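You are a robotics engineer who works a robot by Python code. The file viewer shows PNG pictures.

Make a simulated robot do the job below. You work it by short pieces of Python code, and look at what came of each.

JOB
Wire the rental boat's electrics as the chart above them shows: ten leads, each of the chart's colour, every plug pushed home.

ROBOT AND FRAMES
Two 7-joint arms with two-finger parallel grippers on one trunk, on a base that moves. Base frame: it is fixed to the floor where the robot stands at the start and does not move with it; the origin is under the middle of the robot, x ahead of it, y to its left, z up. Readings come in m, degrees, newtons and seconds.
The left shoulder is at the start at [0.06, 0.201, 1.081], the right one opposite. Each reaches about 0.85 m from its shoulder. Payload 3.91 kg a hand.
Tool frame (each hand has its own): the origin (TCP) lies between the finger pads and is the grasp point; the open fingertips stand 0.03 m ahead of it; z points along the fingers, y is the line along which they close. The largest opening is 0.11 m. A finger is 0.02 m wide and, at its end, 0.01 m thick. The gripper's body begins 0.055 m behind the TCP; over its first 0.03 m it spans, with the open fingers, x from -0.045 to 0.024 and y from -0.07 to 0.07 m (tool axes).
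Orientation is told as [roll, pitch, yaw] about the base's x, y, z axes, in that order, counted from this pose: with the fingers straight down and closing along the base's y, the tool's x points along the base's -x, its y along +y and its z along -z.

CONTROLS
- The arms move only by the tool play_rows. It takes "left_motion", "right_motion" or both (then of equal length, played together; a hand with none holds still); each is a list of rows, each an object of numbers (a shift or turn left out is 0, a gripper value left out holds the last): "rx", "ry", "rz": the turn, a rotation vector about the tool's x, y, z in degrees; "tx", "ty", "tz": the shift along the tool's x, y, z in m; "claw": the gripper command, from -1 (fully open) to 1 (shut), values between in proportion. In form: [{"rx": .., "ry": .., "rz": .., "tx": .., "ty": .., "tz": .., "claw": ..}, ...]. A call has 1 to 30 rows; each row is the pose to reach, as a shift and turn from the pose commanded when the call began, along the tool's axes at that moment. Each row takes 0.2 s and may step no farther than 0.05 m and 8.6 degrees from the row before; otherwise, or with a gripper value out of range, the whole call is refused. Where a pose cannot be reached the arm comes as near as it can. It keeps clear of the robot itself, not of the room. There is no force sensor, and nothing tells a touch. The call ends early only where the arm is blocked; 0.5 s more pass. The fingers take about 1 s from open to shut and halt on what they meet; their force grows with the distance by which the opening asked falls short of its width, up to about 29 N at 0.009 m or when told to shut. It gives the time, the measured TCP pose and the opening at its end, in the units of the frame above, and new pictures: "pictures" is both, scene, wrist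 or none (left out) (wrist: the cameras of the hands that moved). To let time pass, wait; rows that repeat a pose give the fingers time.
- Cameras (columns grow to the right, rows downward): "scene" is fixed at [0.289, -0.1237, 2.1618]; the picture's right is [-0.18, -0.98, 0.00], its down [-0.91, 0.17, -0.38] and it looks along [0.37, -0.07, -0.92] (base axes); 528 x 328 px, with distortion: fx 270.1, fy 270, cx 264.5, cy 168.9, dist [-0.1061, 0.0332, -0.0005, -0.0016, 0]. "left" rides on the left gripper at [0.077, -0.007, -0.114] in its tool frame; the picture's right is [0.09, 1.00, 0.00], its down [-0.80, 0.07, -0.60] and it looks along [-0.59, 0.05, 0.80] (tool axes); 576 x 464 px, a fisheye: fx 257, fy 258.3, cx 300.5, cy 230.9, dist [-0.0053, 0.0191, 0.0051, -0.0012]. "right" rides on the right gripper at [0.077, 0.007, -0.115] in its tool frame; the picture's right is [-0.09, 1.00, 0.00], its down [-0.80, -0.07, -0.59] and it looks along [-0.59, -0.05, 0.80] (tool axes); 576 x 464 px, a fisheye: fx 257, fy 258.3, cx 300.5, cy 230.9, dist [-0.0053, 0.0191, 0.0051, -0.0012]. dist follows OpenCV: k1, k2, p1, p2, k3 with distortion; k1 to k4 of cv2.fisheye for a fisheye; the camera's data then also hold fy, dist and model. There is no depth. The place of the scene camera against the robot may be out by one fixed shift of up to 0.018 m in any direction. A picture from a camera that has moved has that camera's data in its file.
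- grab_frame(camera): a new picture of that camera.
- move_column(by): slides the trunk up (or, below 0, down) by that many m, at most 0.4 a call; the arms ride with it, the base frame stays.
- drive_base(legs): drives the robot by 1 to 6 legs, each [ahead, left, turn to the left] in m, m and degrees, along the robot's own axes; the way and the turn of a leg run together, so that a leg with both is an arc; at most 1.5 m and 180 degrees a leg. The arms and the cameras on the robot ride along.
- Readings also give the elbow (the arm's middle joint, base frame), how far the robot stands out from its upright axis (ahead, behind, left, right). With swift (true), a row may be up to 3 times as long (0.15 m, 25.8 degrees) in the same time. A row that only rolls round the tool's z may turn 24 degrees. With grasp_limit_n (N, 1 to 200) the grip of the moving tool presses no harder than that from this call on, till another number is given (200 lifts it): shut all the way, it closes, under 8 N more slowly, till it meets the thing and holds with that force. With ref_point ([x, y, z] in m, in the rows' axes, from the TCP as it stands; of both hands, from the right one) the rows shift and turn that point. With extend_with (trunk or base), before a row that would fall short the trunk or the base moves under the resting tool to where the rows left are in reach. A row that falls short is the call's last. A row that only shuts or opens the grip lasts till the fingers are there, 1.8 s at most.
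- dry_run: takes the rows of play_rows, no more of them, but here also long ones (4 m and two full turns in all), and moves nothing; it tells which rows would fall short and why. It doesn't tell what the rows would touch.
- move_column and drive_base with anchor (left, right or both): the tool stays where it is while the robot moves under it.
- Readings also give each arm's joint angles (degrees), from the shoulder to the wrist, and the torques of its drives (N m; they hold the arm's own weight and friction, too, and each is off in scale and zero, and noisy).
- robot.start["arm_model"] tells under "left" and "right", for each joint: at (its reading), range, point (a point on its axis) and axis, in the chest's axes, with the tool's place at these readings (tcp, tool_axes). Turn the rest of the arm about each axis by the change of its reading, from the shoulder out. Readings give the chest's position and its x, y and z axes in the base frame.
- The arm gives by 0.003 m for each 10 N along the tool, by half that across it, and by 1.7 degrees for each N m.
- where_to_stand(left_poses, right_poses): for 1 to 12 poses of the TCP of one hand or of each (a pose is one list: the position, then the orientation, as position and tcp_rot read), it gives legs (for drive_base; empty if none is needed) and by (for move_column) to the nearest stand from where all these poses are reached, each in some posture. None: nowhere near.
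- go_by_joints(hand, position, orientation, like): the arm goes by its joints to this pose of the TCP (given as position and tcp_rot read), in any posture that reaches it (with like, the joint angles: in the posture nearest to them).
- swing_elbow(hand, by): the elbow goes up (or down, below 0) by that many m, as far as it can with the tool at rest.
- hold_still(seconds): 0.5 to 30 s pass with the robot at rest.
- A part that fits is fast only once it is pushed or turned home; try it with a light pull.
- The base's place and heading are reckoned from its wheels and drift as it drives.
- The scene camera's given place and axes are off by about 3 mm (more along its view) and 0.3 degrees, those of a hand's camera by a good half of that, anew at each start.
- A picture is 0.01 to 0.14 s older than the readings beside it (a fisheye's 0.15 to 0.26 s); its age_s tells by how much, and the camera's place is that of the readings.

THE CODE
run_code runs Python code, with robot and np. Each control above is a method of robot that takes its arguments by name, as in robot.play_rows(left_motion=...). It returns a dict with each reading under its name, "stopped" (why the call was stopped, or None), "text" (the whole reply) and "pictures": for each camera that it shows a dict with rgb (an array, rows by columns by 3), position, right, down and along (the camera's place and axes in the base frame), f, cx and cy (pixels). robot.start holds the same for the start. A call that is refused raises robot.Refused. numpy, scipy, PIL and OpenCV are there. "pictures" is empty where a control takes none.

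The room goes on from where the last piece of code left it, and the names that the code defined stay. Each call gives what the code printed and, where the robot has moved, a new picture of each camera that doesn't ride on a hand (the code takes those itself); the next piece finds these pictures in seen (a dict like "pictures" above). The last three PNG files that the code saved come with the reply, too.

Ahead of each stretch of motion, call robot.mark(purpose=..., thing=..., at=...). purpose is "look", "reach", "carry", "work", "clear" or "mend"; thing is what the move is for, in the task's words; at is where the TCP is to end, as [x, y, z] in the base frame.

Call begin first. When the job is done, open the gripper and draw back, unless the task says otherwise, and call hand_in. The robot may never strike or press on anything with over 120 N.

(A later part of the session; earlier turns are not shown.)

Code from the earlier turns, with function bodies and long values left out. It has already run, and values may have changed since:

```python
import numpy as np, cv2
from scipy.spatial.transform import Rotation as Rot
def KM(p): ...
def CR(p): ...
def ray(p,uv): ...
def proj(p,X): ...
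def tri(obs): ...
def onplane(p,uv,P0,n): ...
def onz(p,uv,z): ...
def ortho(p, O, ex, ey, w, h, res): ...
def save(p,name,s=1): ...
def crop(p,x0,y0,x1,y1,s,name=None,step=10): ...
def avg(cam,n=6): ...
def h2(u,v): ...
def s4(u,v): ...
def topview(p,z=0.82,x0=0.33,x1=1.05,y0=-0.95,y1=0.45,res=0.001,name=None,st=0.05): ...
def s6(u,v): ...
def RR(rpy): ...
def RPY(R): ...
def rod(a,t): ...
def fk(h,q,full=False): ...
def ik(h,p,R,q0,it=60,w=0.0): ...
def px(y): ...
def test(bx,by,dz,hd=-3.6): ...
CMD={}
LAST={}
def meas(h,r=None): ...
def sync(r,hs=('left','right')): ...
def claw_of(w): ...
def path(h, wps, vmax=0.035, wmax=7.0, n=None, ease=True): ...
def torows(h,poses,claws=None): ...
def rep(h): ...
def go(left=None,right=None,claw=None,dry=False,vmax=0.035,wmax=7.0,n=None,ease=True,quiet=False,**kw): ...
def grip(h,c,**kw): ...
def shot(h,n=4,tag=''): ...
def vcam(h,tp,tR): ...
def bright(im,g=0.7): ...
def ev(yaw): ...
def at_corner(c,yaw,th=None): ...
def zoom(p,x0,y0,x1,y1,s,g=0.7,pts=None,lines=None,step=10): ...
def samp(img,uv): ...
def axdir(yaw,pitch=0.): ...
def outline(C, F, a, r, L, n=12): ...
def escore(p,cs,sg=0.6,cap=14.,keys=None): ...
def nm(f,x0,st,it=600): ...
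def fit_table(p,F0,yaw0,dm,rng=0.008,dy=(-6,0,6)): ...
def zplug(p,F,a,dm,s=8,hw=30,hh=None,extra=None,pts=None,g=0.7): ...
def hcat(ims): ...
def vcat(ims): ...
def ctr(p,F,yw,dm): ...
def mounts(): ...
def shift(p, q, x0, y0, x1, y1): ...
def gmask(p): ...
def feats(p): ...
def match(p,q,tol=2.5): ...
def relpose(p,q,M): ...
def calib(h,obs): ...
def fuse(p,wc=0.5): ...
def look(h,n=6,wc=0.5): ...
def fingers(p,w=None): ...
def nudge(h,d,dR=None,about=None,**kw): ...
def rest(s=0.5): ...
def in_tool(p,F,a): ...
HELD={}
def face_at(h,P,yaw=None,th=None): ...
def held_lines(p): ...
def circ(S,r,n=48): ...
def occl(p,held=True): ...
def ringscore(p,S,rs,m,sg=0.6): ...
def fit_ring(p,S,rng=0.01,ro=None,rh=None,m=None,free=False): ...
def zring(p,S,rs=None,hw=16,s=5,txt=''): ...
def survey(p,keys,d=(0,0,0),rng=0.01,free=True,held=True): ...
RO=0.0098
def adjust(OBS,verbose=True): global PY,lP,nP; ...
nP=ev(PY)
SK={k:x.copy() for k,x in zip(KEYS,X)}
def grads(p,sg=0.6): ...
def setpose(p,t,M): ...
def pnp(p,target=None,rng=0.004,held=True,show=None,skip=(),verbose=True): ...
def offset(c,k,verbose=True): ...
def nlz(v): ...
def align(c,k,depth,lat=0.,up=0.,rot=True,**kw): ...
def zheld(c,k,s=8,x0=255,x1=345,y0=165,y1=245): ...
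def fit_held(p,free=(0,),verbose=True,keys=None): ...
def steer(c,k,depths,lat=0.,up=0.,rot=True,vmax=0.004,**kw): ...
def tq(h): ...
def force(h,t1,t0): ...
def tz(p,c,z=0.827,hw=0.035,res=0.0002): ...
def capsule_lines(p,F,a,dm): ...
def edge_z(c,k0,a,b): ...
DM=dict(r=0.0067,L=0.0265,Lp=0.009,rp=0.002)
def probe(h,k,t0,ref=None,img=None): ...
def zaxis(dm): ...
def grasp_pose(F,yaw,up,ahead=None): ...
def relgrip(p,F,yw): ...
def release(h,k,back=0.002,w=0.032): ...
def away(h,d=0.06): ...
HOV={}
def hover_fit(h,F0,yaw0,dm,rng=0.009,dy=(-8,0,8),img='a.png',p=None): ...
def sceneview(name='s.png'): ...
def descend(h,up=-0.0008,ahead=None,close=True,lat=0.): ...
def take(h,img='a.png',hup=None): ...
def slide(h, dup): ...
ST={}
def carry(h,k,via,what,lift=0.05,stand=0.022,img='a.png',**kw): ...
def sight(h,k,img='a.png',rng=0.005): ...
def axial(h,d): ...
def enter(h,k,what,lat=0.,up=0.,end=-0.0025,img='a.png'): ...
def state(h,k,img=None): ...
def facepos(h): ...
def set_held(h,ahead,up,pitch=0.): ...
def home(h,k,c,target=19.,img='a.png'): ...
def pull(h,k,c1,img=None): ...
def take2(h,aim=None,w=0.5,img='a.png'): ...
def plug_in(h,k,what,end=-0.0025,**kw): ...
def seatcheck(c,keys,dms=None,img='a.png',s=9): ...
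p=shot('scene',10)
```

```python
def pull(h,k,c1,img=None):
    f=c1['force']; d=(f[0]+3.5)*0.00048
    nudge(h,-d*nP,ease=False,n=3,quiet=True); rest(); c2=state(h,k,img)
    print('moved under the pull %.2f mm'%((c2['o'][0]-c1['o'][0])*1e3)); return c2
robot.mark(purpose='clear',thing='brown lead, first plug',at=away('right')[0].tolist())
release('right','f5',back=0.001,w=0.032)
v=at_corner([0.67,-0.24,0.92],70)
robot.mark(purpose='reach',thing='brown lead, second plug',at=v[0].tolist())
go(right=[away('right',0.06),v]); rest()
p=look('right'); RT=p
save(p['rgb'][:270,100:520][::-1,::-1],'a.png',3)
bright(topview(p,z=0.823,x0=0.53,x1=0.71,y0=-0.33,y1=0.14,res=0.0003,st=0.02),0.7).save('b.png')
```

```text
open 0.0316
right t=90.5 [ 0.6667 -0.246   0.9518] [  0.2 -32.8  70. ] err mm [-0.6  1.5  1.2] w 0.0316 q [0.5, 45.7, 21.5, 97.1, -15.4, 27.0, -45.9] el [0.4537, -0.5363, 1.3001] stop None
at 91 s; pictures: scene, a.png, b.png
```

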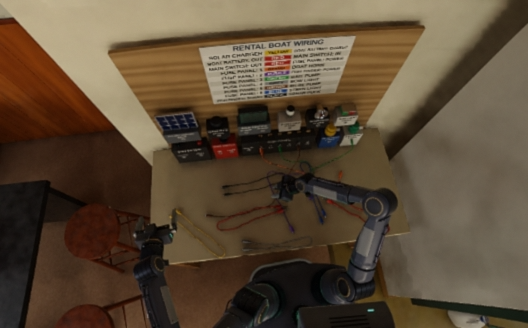

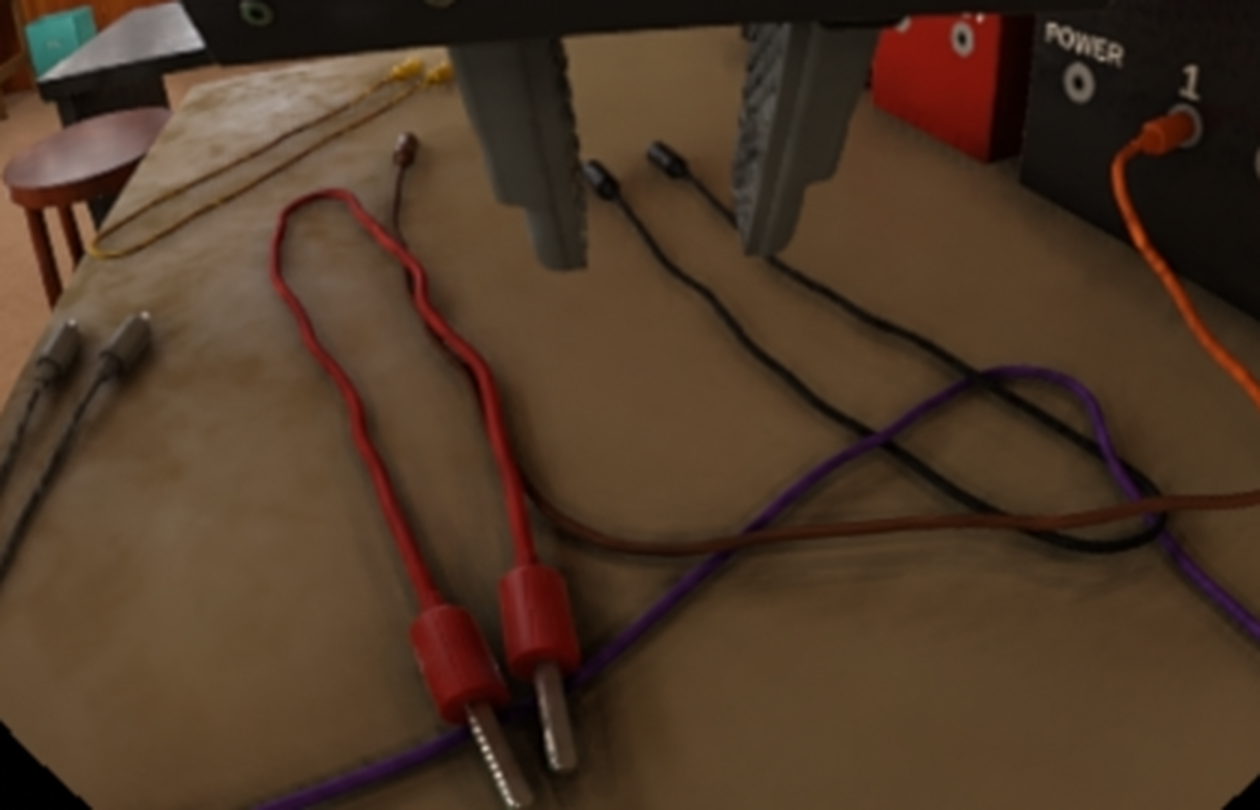

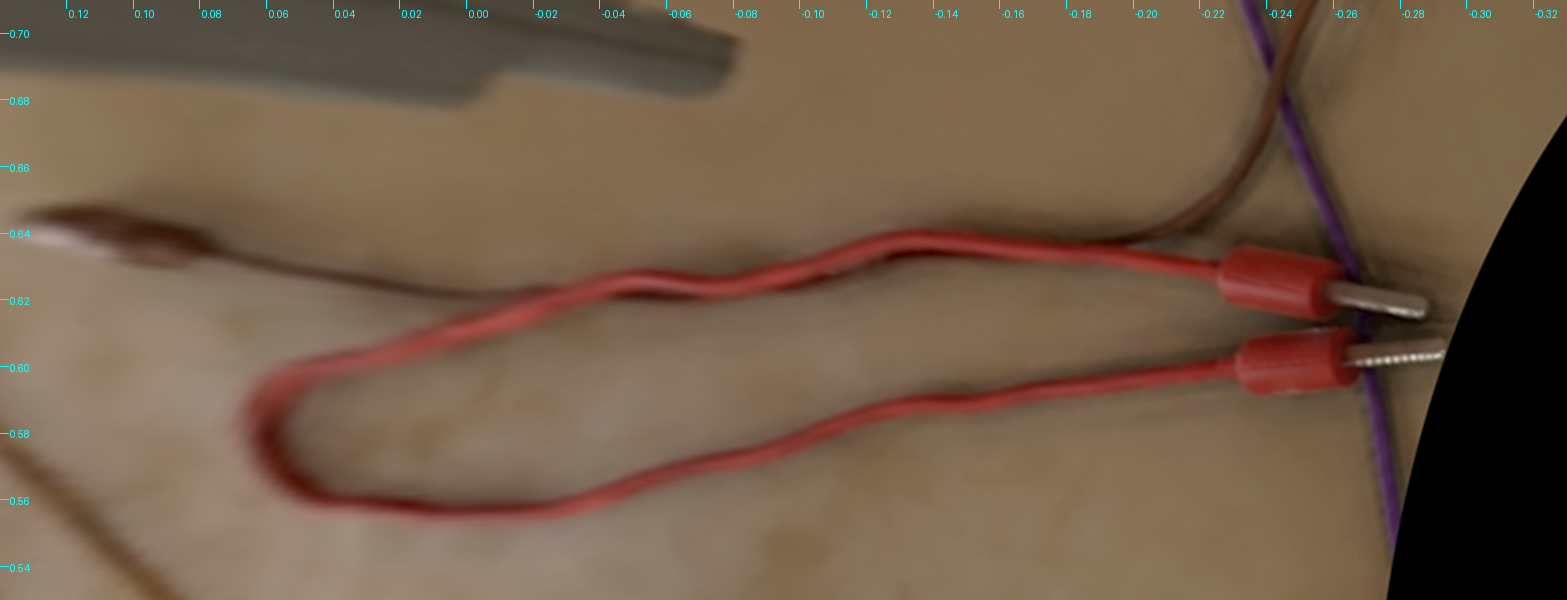

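```python
F,y_,sc=fit_table(RT,np.array([0.642,0.112,0.8247]),78,DM,rng=0.008); print(F,y_,sc)
FB=np.array([0.642,0.113,0.8247]); hv=grasp_pose(FB,78,0.035,0.024)
robot.mark(purpose='reach',thing='brown lead, second plug',at=hv[0].tolist())
go(right=[hv],dry=True); go(right=[hv]); rest()
hover_fit('right',FB,78,DM)
```

```text
[0.6449 0.1094 0.8247] 71.38989173055997 1.4743088679917635
12 rows: every row is in reach
right t=94.0 [0.6347 0.0829 0.8869] [ -0.1 -33.   77.9] err mm [-0.7  1.2  0.9] w 0.0316 q [-38.2, 82.5, 14.4, 52.4, -16.2, 33.2, -27.9] el [0.475, -0.2738, 1.1921] stop None
plug [0.6424 0.1138 0.8247] 76.4 sc 1.01 ahead,left,up,dyaw [24.4 -0.8 35.7 -1.5]
at 94 s; pictures: scene, a.png
```

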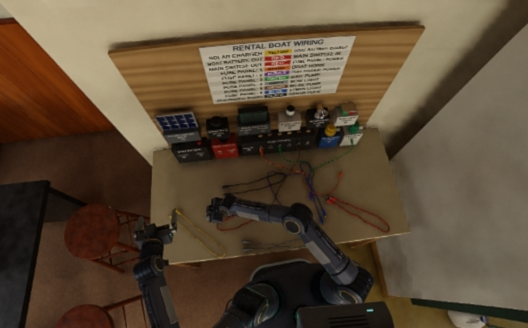

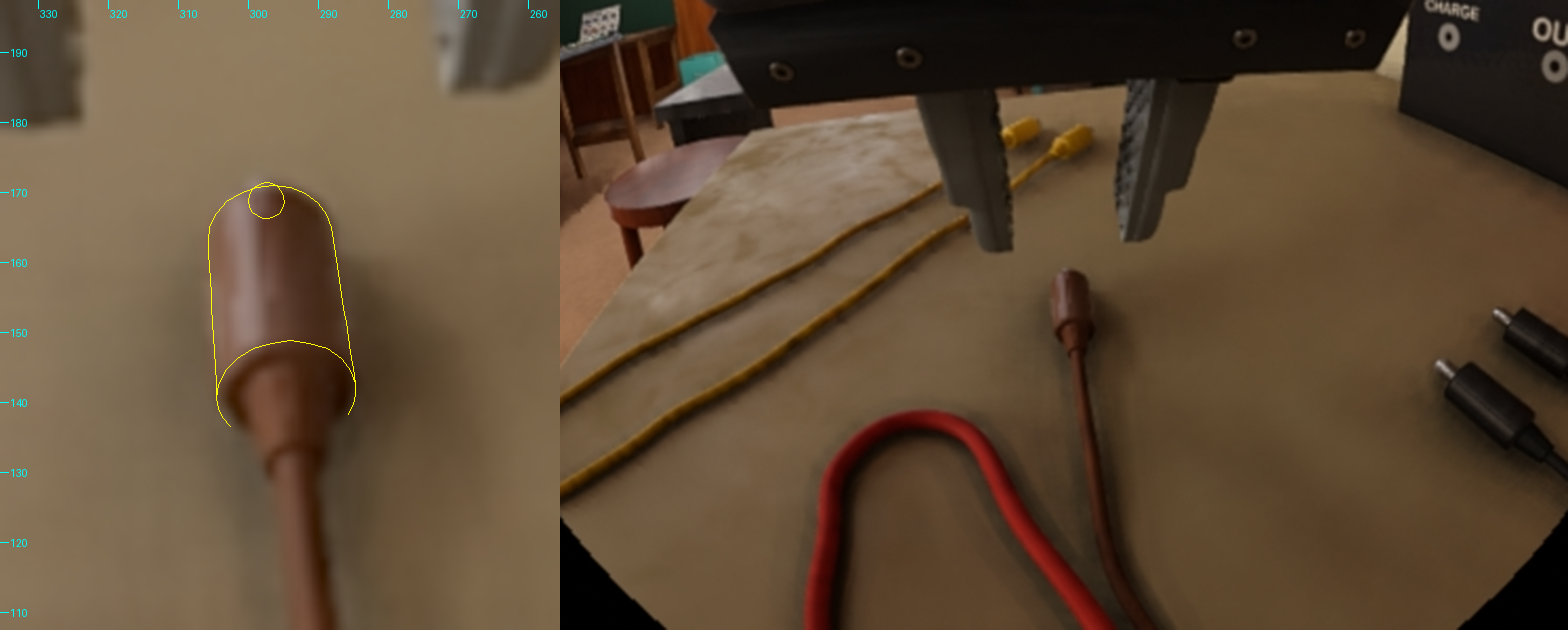

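```python
robot.mark(purpose='reach',thing='brown lead, second plug',at=grasp_pose(HOV['right']['F'],77,0)[0].tolist())
descend('right',up=-0.0007); G=take2('right',img='b.png')
if 0.011<LAST['r']['right_grip_width']<0.014:
    c=carry('right','bilge',[(0.70,0.085,0.86,72),(0.74,-0.12,0.96,48),(0.76,-0.48,0.97,10),(0.81,-0.575,0.91,-2)],'brown lead, second plug, to the bilge pump',lift=0.015)
    sceneview()
```

```text
force [ 0.1 -0.6  0.2]
right t=96.5 [0.6348 0.086  0.85  ] [  0.1 -33.   76.5] err mm [-1.5  2.   0.4] w 0.0127 q [-38.2, 86.8, 13.4, 50.5, -16.4, 30.4, -27.3] el [0.476, -0.2624, 1.1681] stop None
force [ 1.2  0.2 -2.9]
held fit (0, 1) [-0.19 -0.16] sc 0.89 (from 0.88)
held fit (0, 1, 4, 5) [ 0.06 -0.32 -0.12 -3.57] sc 0.92 (from 0.88)
held: face from corner [22.8  0.   4.3] corner z 0.8193
by the aim the height would be +0.44 mm
held [22.4  0.   4.5]
26 rows: every row is in reach
right t=102.2 [ 0.8624 -0.5808  0.9131] [ -0.1 -32.9  -3. ] err mm [-0.3  0.6  0.3] w 0.0127 q [5.6, 55.5, -12.4, 63.7, -6.6, 24.7, -7.1] el [0.4883, -0.5443, 1.2513] stop None
pnp d [-3.2  0.1  0.9] [-0.01 -0.02 -0.02] sd [0.4 0.2 0.4] f4(-0.0,-0.0) f6(0.0,-0.0) bilge(0.2,0.2) horn(-0.0,0.0)
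face-socket (in,left,up) mm [-20.61  -1.15   0.83] yaw,pitch [ 0.08 -0.14]
held fit (0, 1) [-1.36 -0.08] sc 1.01 (from 0.94)
held fit (0, 1, 3) [-1.91 -0.01 -0.64] sc 1.01 (from 0.94)
at 103 s; pictures: scene, b.png, a.png, s.png
```

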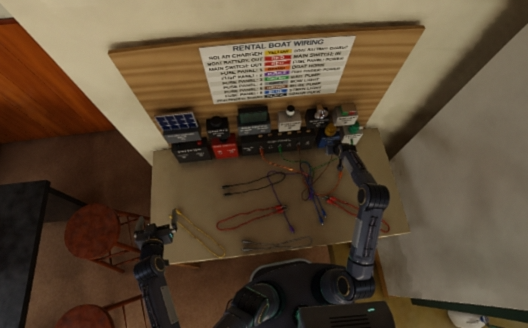

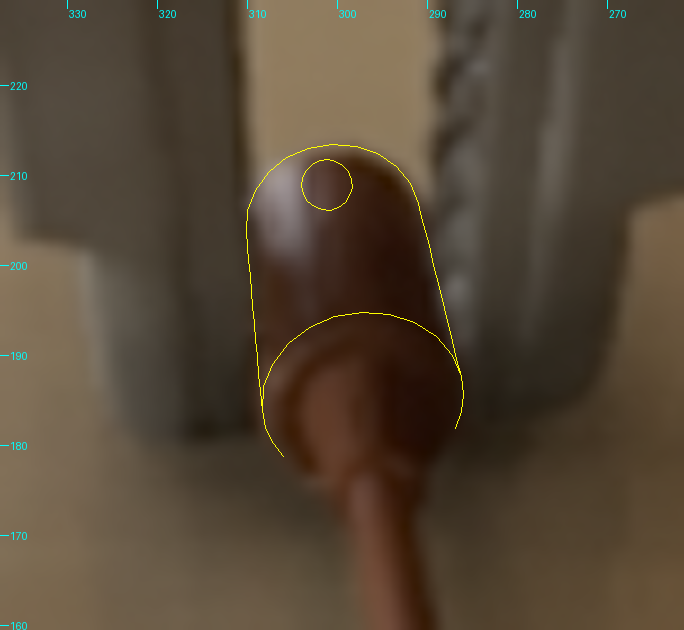

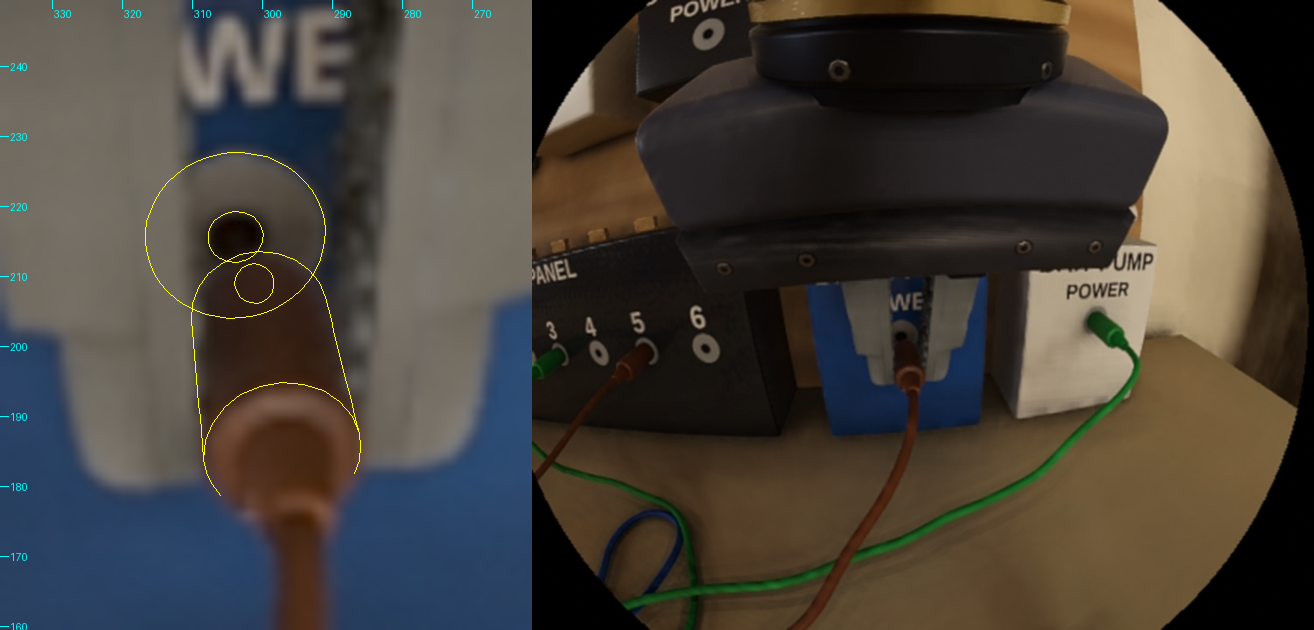

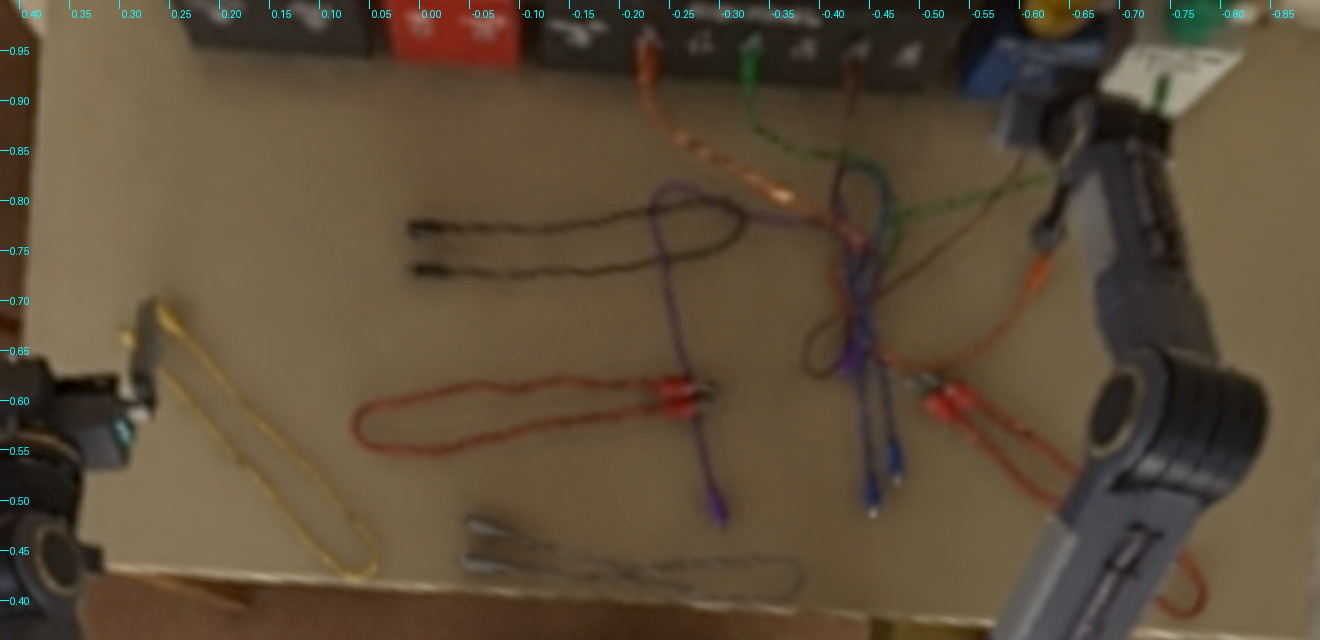

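```python
set_held('right',0.0216,0.0042,0); offset(ST['right']['c'],'bilge')
c=plug_in('right','bilge','brown lead, second plug, into the bilge pump')
```

```text
face-socket (in,left,up) mm [-21.41  -1.15   0.51] yaw,pitch [ 0.08 -0.14]
right t=103.8 [ 0.8784 -0.5804  0.9132] [  0.  -32.3  -2.9] err mm [-3.2  0.9  1. ] w 0.0127 q [5.9, 58.5, -12.0, 57.5, -6.4, 28.5, -7.2] el [0.4958, -0.5423, 1.2355] stop None
face-socket [-6.03 -0.34 -0.24] ang [ 0.13 -0.65] force [ 6.5 -0.5  0.2] n 3 slip [ 0.09 -0.29]
face-socket [-0.14 -0.08 -0.29] ang [-0.09 -1.24] force [18.5 -2.7  0.3] n 3 slip [ 0.07 -0.34]
seat gap by the picture 0.75 mm
face-socket [-0.47 -0.14 -0.34] ang [-0.13  0.42] force [-2.8 -2.1 -1.2] n 3 slip [ 0.14 -0.27]
moved under the pull -0.33 mm
at 107 s; pictures: scene, a.png
```

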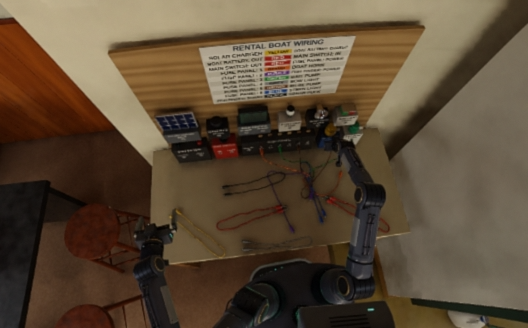

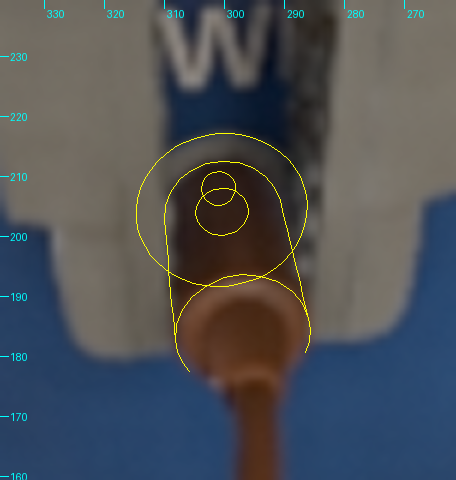

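```python
robot.mark(purpose='clear',thing='brown lead, second plug',at=away('right')[0].tolist())
release('right','bilge',back=0.001,w=0.028)
v=at_corner([0.67,-0.475,0.925],85)
robot.mark(purpose='reach',thing='blue lead, first plug',at=v[0].tolist())
go(right=[away('right',0.06),v]); rest()
p=look('right'); RT=p
save(p['rgb'][:270,60:540][::-1,::-1],'a.png',3)
bright(topview(p,z=0.823,x0=0.46,x1=0.88,y0=-0.58,y1=-0.2,res=0.0004,st=0.02),0.7).save('b.png')
```

```text
open 0.0277
right t=112.4 [ 0.6674 -0.4809  0.9573] [  0.  -33.   85.2] err mm [-1.9  2.   1.7] w 0.0277 q [36.0, 41.4, 32.9, 87.5, -9.6, 56.0, -90.6] el [0.3904, -0.6624, 1.2706] stop None
at 113 s; pictures: scene, a.png, b.png
```

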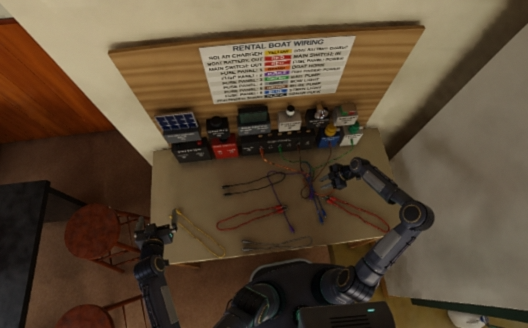

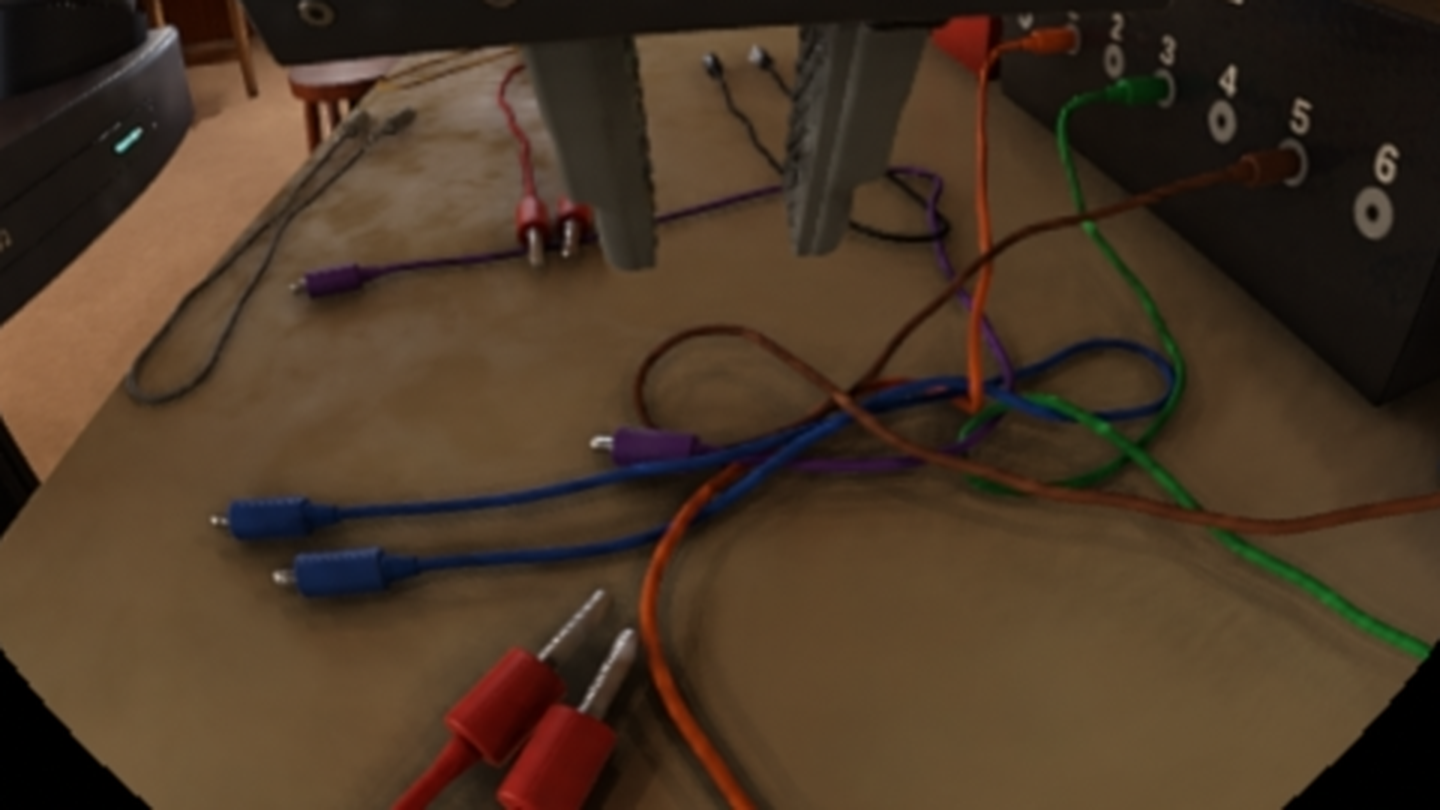

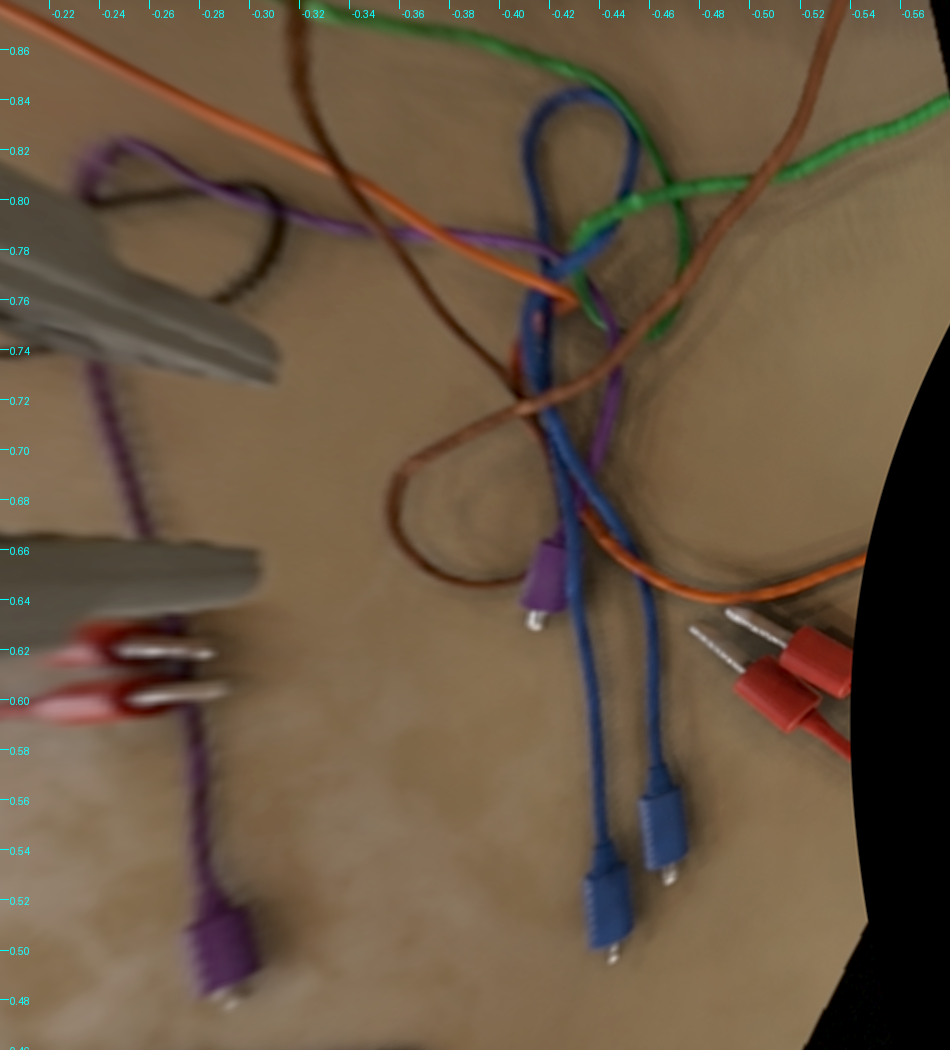

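```python
for F0,yw in (([0.504,-0.445],182),([0.536,-0.468],185),([0.487,-0.292],190),([0.637,-0.415],165)):
    print(fit_table(RT,np.array([*F0,0.8247]),yw,DM,rng=0.006))
FB=np.array([0.504,-0.4455,0.8247]); hv=grasp_pose(FB,182,0.035,0.024)
d=go(right=[hv,grasp_pose(FB,182,0)],dry=True)
q=LAST['r']['right_joint angles']; cp=np.array(LAST['r']['chest position'])
for w in path('right',[hv])[::3]:
    q,e,m=ik('right',w[0]-cp,w[1],q,it=20); print(q.round(0),round(e,4),(fk('right',q,True)[2][3]+cp).round(2))
```

```text
(array([ 0.5069, -0.4461,  0.8247]), np.float64(185.11947210604546), np.float64(1.0447478952272506))
(array([ 0.5377, -0.4683,  0.8247]), np.float64(186.2818238020377), np.float64(1.1166283702539468))
(array([ 0.491 , -0.2974,  0.8247]), np.float64(192.02051111427392), np.float64(1.105894526746147))
(array([ 0.6296, -0.4228,  0.8247]), np.float64(179.76150084890335), np.float64(1.0623951073506654))
17 rows: every row is in reach
[ 38.  43.  36.  86. -12.  58. -91.] 0.0 [ 0.39 -0.67  1.27]
[  39.   48.   41.   85.  -20.   68. -101.] 0.0 [ 0.4  -0.68  1.24]
[  39.   53.   46.   85.  -29.   77. -111.] 0.0 [ 0.42 -0.68  1.22]
[  37.   56.   48.   87.  -36.   84. -122.] 0.0 [ 0.43 -0.68  1.2 ]
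[  34.   58.   48.   91.  -43.   88. -132.] 0.0 [ 0.45 -0.66  1.19]
[  31.   60.   47.   95.  -49.   89. -139.] 0.0 [ 0.46 -0.65  1.19]
at 113 s; pictures: scene
```

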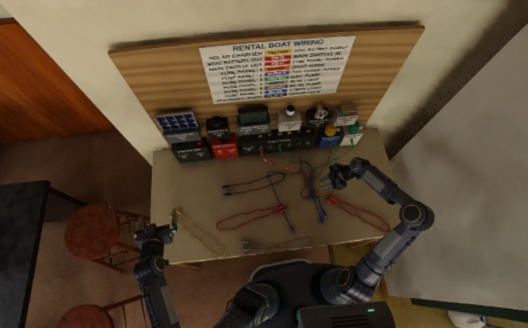

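```python
FB=np.array([0.506,-0.446,0.8247]); hv=grasp_pose(FB,184,0.035,0.023)
robot.mark(purpose='reach',thing='blue lead, first plug',at=hv[0].tolist())
go(right=[hv],claw={'right':claw_of(0.023)}); rest()
hover_fit('right',FB,184,DM)
```

```text
right t=117.1 [ 0.5351 -0.4431  0.8862] [   0.   -33.3 -176.2] err mm [-1.8  0.7  0.2] w 0.0227 q [24.0, 55.3, 36.4, 95.7, -42.1, 83.7, -145.1] el [0.4636, -0.6262, 1.2238] stop None
plug [ 0.5034 -0.4496  0.8247] 185.0 sc 1.23 ahead,left,up,dyaw [24.4  4.7 35.   1.2]
at 118 s; pictures: scene, a.png
```

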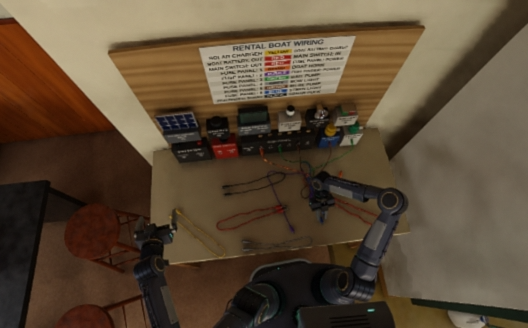

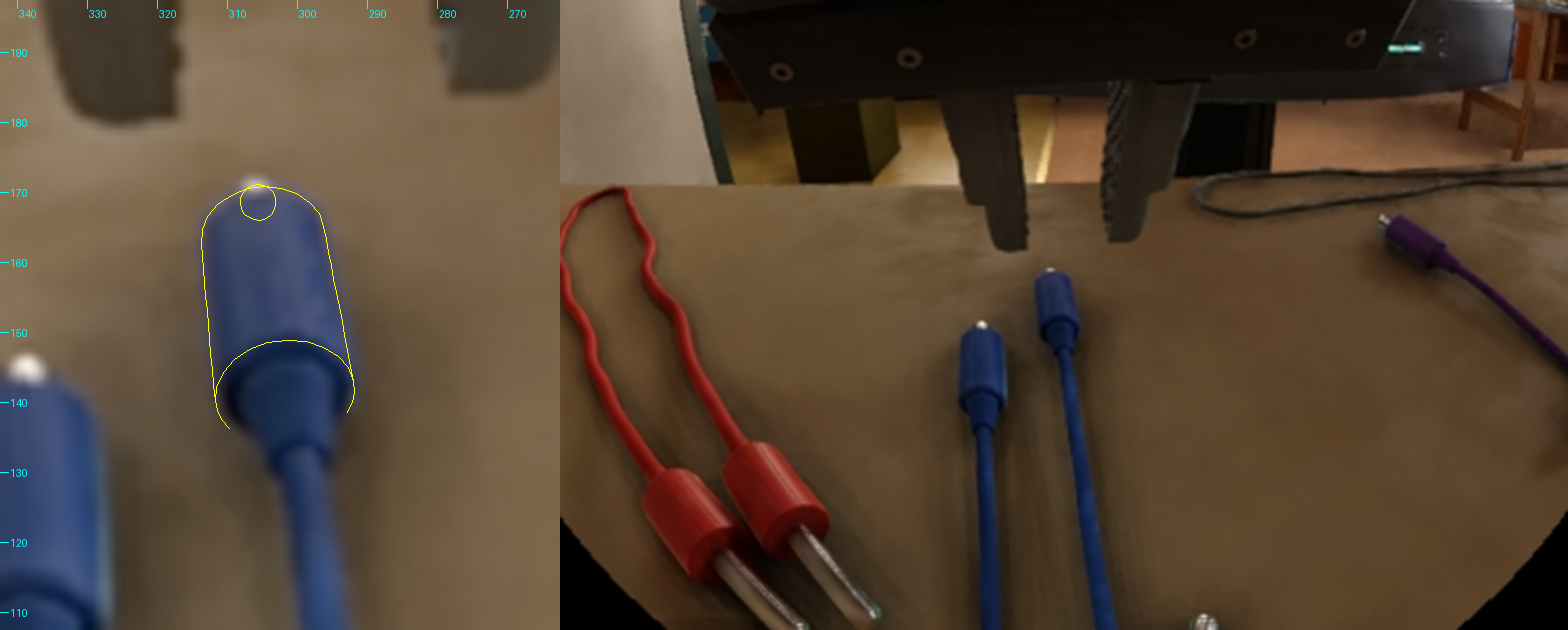

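```python
robot.mark(purpose='reach',thing='blue lead, first plug',at=grasp_pose(HOV['right']['F'],185,0)[0].tolist())
descend('right',up=-0.0009,lat=-0.0012); G=take2('right',img='b.png')
if 0.011<LAST['r']['right_grip_width']<0.014:
    c=carry('right','f6',[(0.55,-0.40,0.93,125),(0.68,-0.39,0.96,60),(0.81,-0.455,0.92,5)],'blue lead, first plug, to fuse panel 6',lift=0.04)
    sceneview()
```

```text
force [ 0.  -0.2 -1.5]
right t=119.6 [ 0.533  -0.4459  0.8503] [   0.2  -33.  -174.8] err mm [-1.5  1.3  0.1] w 0.0123 q [24.2, 59.2, 34.0, 95.5, -45.8, 80.3, -145.8] el [0.4766, -0.6259, 1.2023] stop None
force [-0.6 -0.5 -1.1]
held fit (0, 1) [ 0.06 -0.08] sc 0.67 (from 0.67)
held fit (0, 1, 4, 5) [ 0.2  -0.16 -0.29 -0.18] sc 0.71 (from 0.67)
held: face from corner [26.1  0.   4.3] corner z 0.8198
by the aim the height would be +2.16 mm
held [24.   0.   5.4]
32 rows: right hand would fall short: row 15 (row 15: joint 4, 6 at its end (1 is at the shoulder); short by 0.04 m and 235.0 degrees; another posture of the arm reaches the last pose; with extend_with the robot looks for a place from which the rows are in reach)
at 120 s; pictures: scene, b.png, s.png
```

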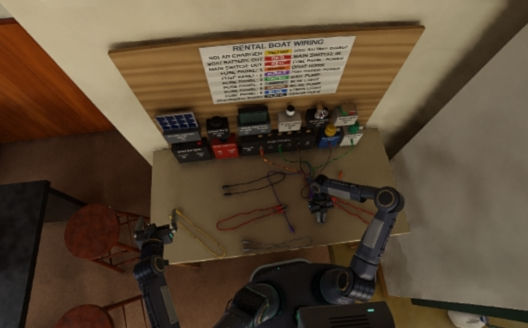

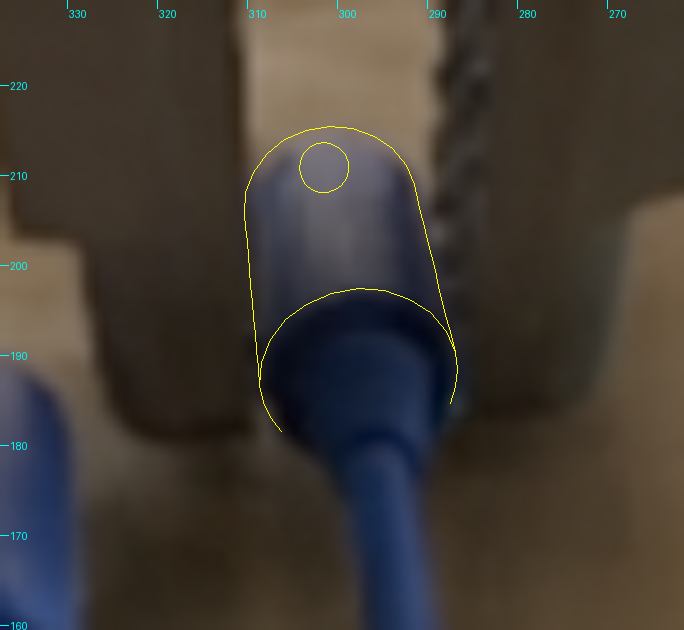

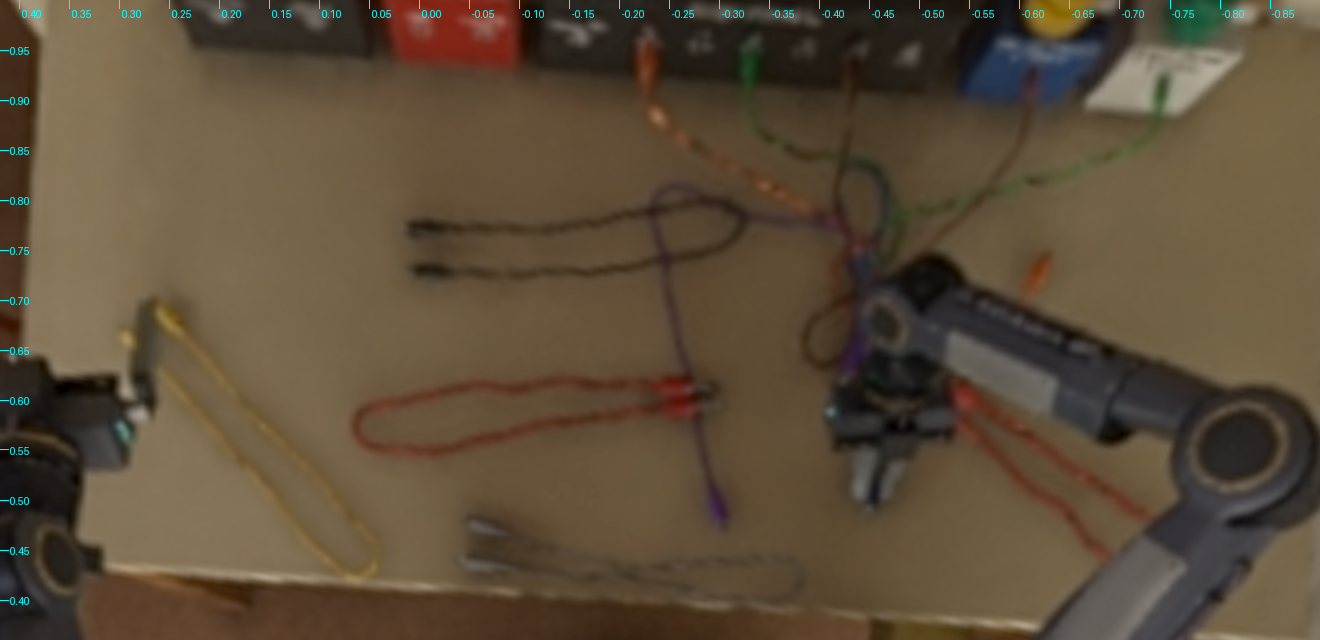

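```python
def torows(h,poses,claws=None):
    p0,R0_=CMD[h]; rows=[]; prev=np.zeros(3)
    for i,(p,R) in enumerate(poses):
        t=R0_.T@(p-p0); rv=np.degrees(Rot.from_matrix(R0_.T@R).as_rotvec()); a=np.linalg.norm(rv)
        if a>90:
            alt=rv*(1-360/a)
            if np.linalg.norm(alt-prev)<np.linalg.norm(rv-prev): rv=alt
        prev=rv
        row=dict(tx=float(t[0]),ty=float(t[1]),tz=float(t[2]),rx=float(rv[0]),ry=float(rv[1]),rz=float(rv[2]))
        if claws is not None: row['claw']=float(claws[i])
        rows.append(row)
    return rows
set_held('right',0.0255,0.0044,0)
c=carry('right','f6',[(0.55,-0.40,0.93,125),(0.68,-0.39,0.96,60),(0.81,-0.455,0.92,5)],'blue lead, first plug, to fuse panel 6',lift=0.04)
sceneview()
```

```text
32 rows: every row is in reach
right t=126.9 [ 0.8638 -0.4594  0.9115] [  0.1 -32.8  -3.1] err mm [-2.6  0.8 -1. ] w 0.0123 q [-13.1, 60.2, -25.1, 67.3, -0.5, 22.0, 3.9] el [0.4942, -0.445, 1.2597] stop None
pnp d [-2.6  0.6 -0.2] [-0.03 -0.29  0.01] sd [0.2 0.1 0.2] fP(0.0,0.1) f2(-0.0,-0.0) f4(-0.0,-0.0) f6(0.3,-0.2) stern(-0.1,0.1) bow(0.0,0.1)
face-socket (in,left,up) mm [-21.67   0.63  -1.8 ] yaw,pitch [0.12 0.19]
held fit (0, 1) [-1.61 -0.1 ] sc 0.97 (from 0.90)
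held fit (0, 1, 3) [-0.89 -0.11  0.88] sc 0.97 (from 0.90)
at 127 s; pictures: scene, a.png, s.png
```

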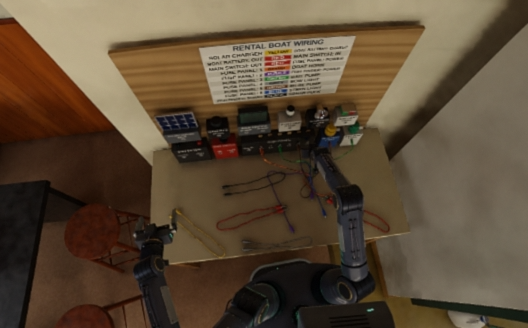

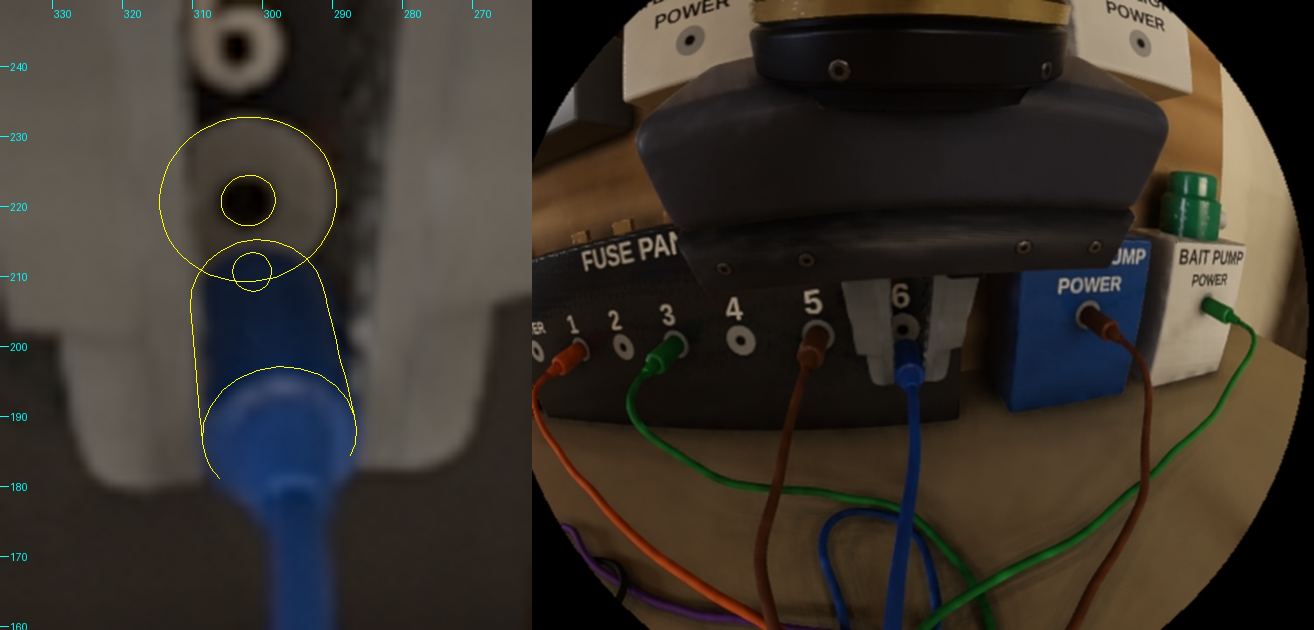

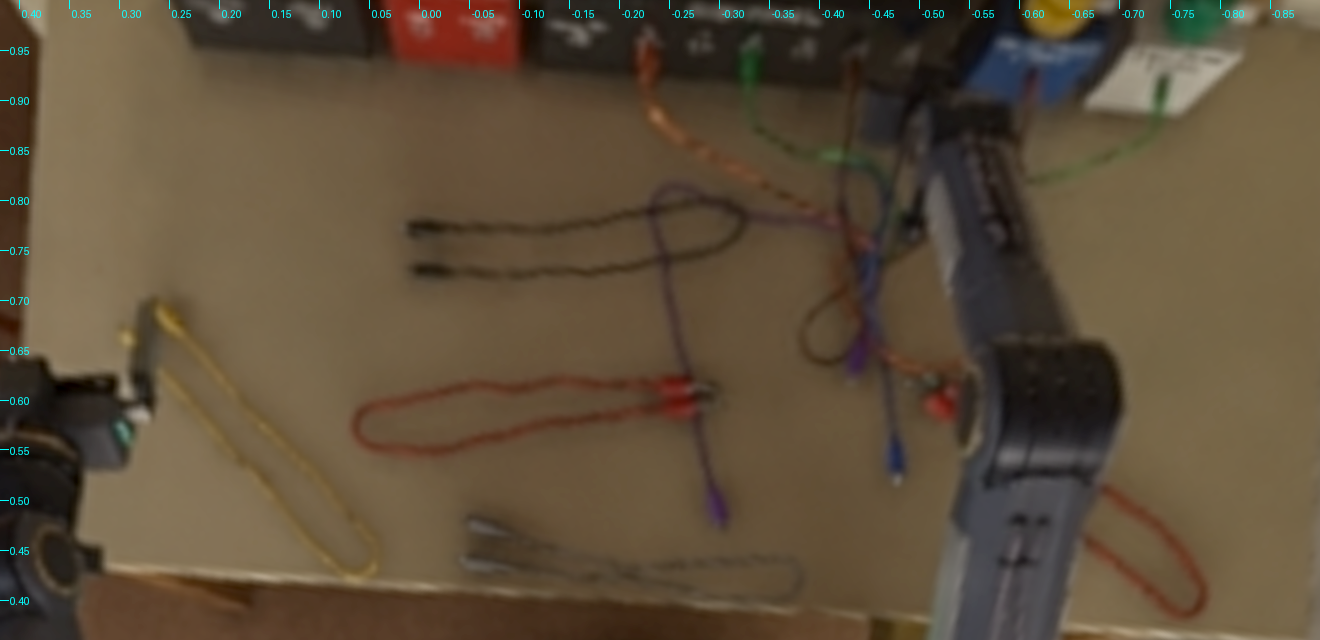

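```python
set_held('right',0.0237,0.0045,0); offset(ST['right']['c'],'f6')
c=plug_in('right','f6','blue lead, first plug, into fuse panel 6')
seatcheck(ST['right']['c'],['f5','bilge'],img='b.png',s=6)
```

```text
face-socket (in,left,up) mm [-23.47   0.63  -1.7 ] yaw,pitch [0.12 0.19]
right t=128.4 [ 0.8837 -0.4591  0.9137] [  0.  -32.3  -3.5] err mm [-3.7  2.9 -0.6] w 0.0123 q [-11.8, 63.2, -24.9, 60.2, -0.3, 26.6, 4.2] el [0.5071, -0.4473, 1.2444] stop None
face-socket [-5.05  0.44  0.03] ang [-0.38 -0.41] force [ 7.4 -0.  -0.4] n 4 slip [-0.06 -0.06]
face-socket [ 0.28  0.52 -0.16] ang [-0.34 -1.39] force [15.3 -0.6  3.1] n 4 slip [ 0.09 -0.34]
seat gap by the picture 0.06 mm
face-socket [ 0.19  0.44 -0.16] ang [-0.36  0.07] force [-3.9 -0.5  3.3] n 4 slip [ 0.04 -0.24]
moved under the pull -0.09 mm
f5 face at -0.8 mm, sc 1.12
bilge face at 0.4 mm, sc 1.34
at 132 s; pictures: scene, a.png, b.png
```

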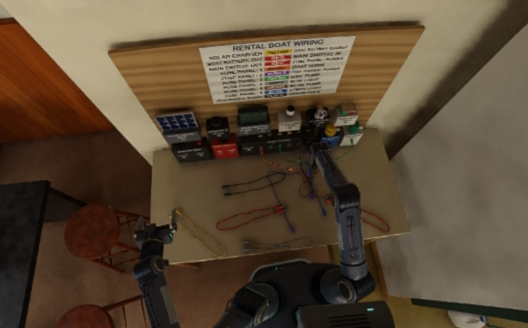

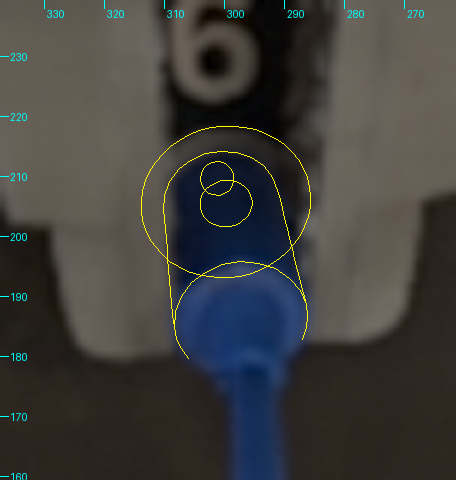

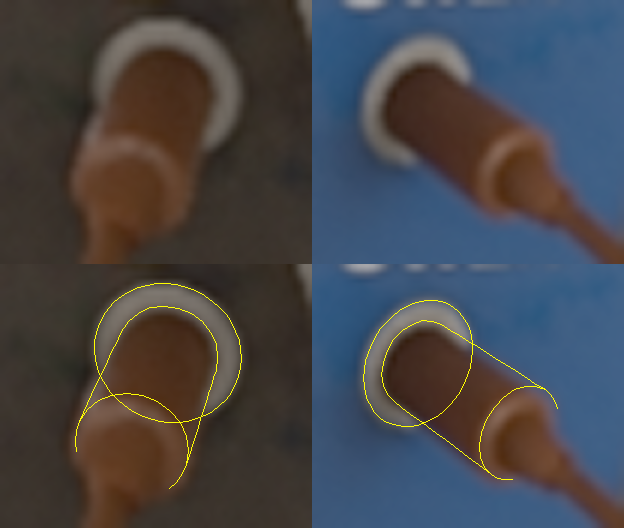

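```python
FB=np.array([0.488,-0.299,0.8247]); hv=grasp_pose(FB,192,0.035,0.023)
wps=[away('right',0.06),at_corner([0.70,-0.39,0.95],65),at_corner([0.58,-0.32,0.92],135),hv]
d=go(right=wps+[grasp_pose(FB,192,0)],dry=True)
if 'every row is in reach' in d['text']:
    robot.mark(purpose='clear',thing='blue lead, first plug',at=away('right')[0].tolist())
    release('right','f6',back=0.0015,w=0.030)
    robot.mark(purpose='reach',thing='purple lead, first plug',at=hv[0].tolist())
    go(right=wps); rest()
    hover_fit('right',FB,192,DM)
```

```text
33 rows: every row is in reach
open 0.03
right t=140.3 [ 0.5154 -0.2916  0.8864] [  -0.2  -33.  -168. ] err mm [-2.9  1.   0.4] w 0.03 q [2.2, 64.4, 35.4, 91.6, -37.3, 81.1, -135.1] el [0.5156, -0.5164, 1.2157] stop None
plug [ 0.4839 -0.2986  0.8247] 194.1 sc 1.08 ahead,left,up,dyaw [25.6  0.2 35.3  2.2]
at 141 s; pictures: scene, a.png
```

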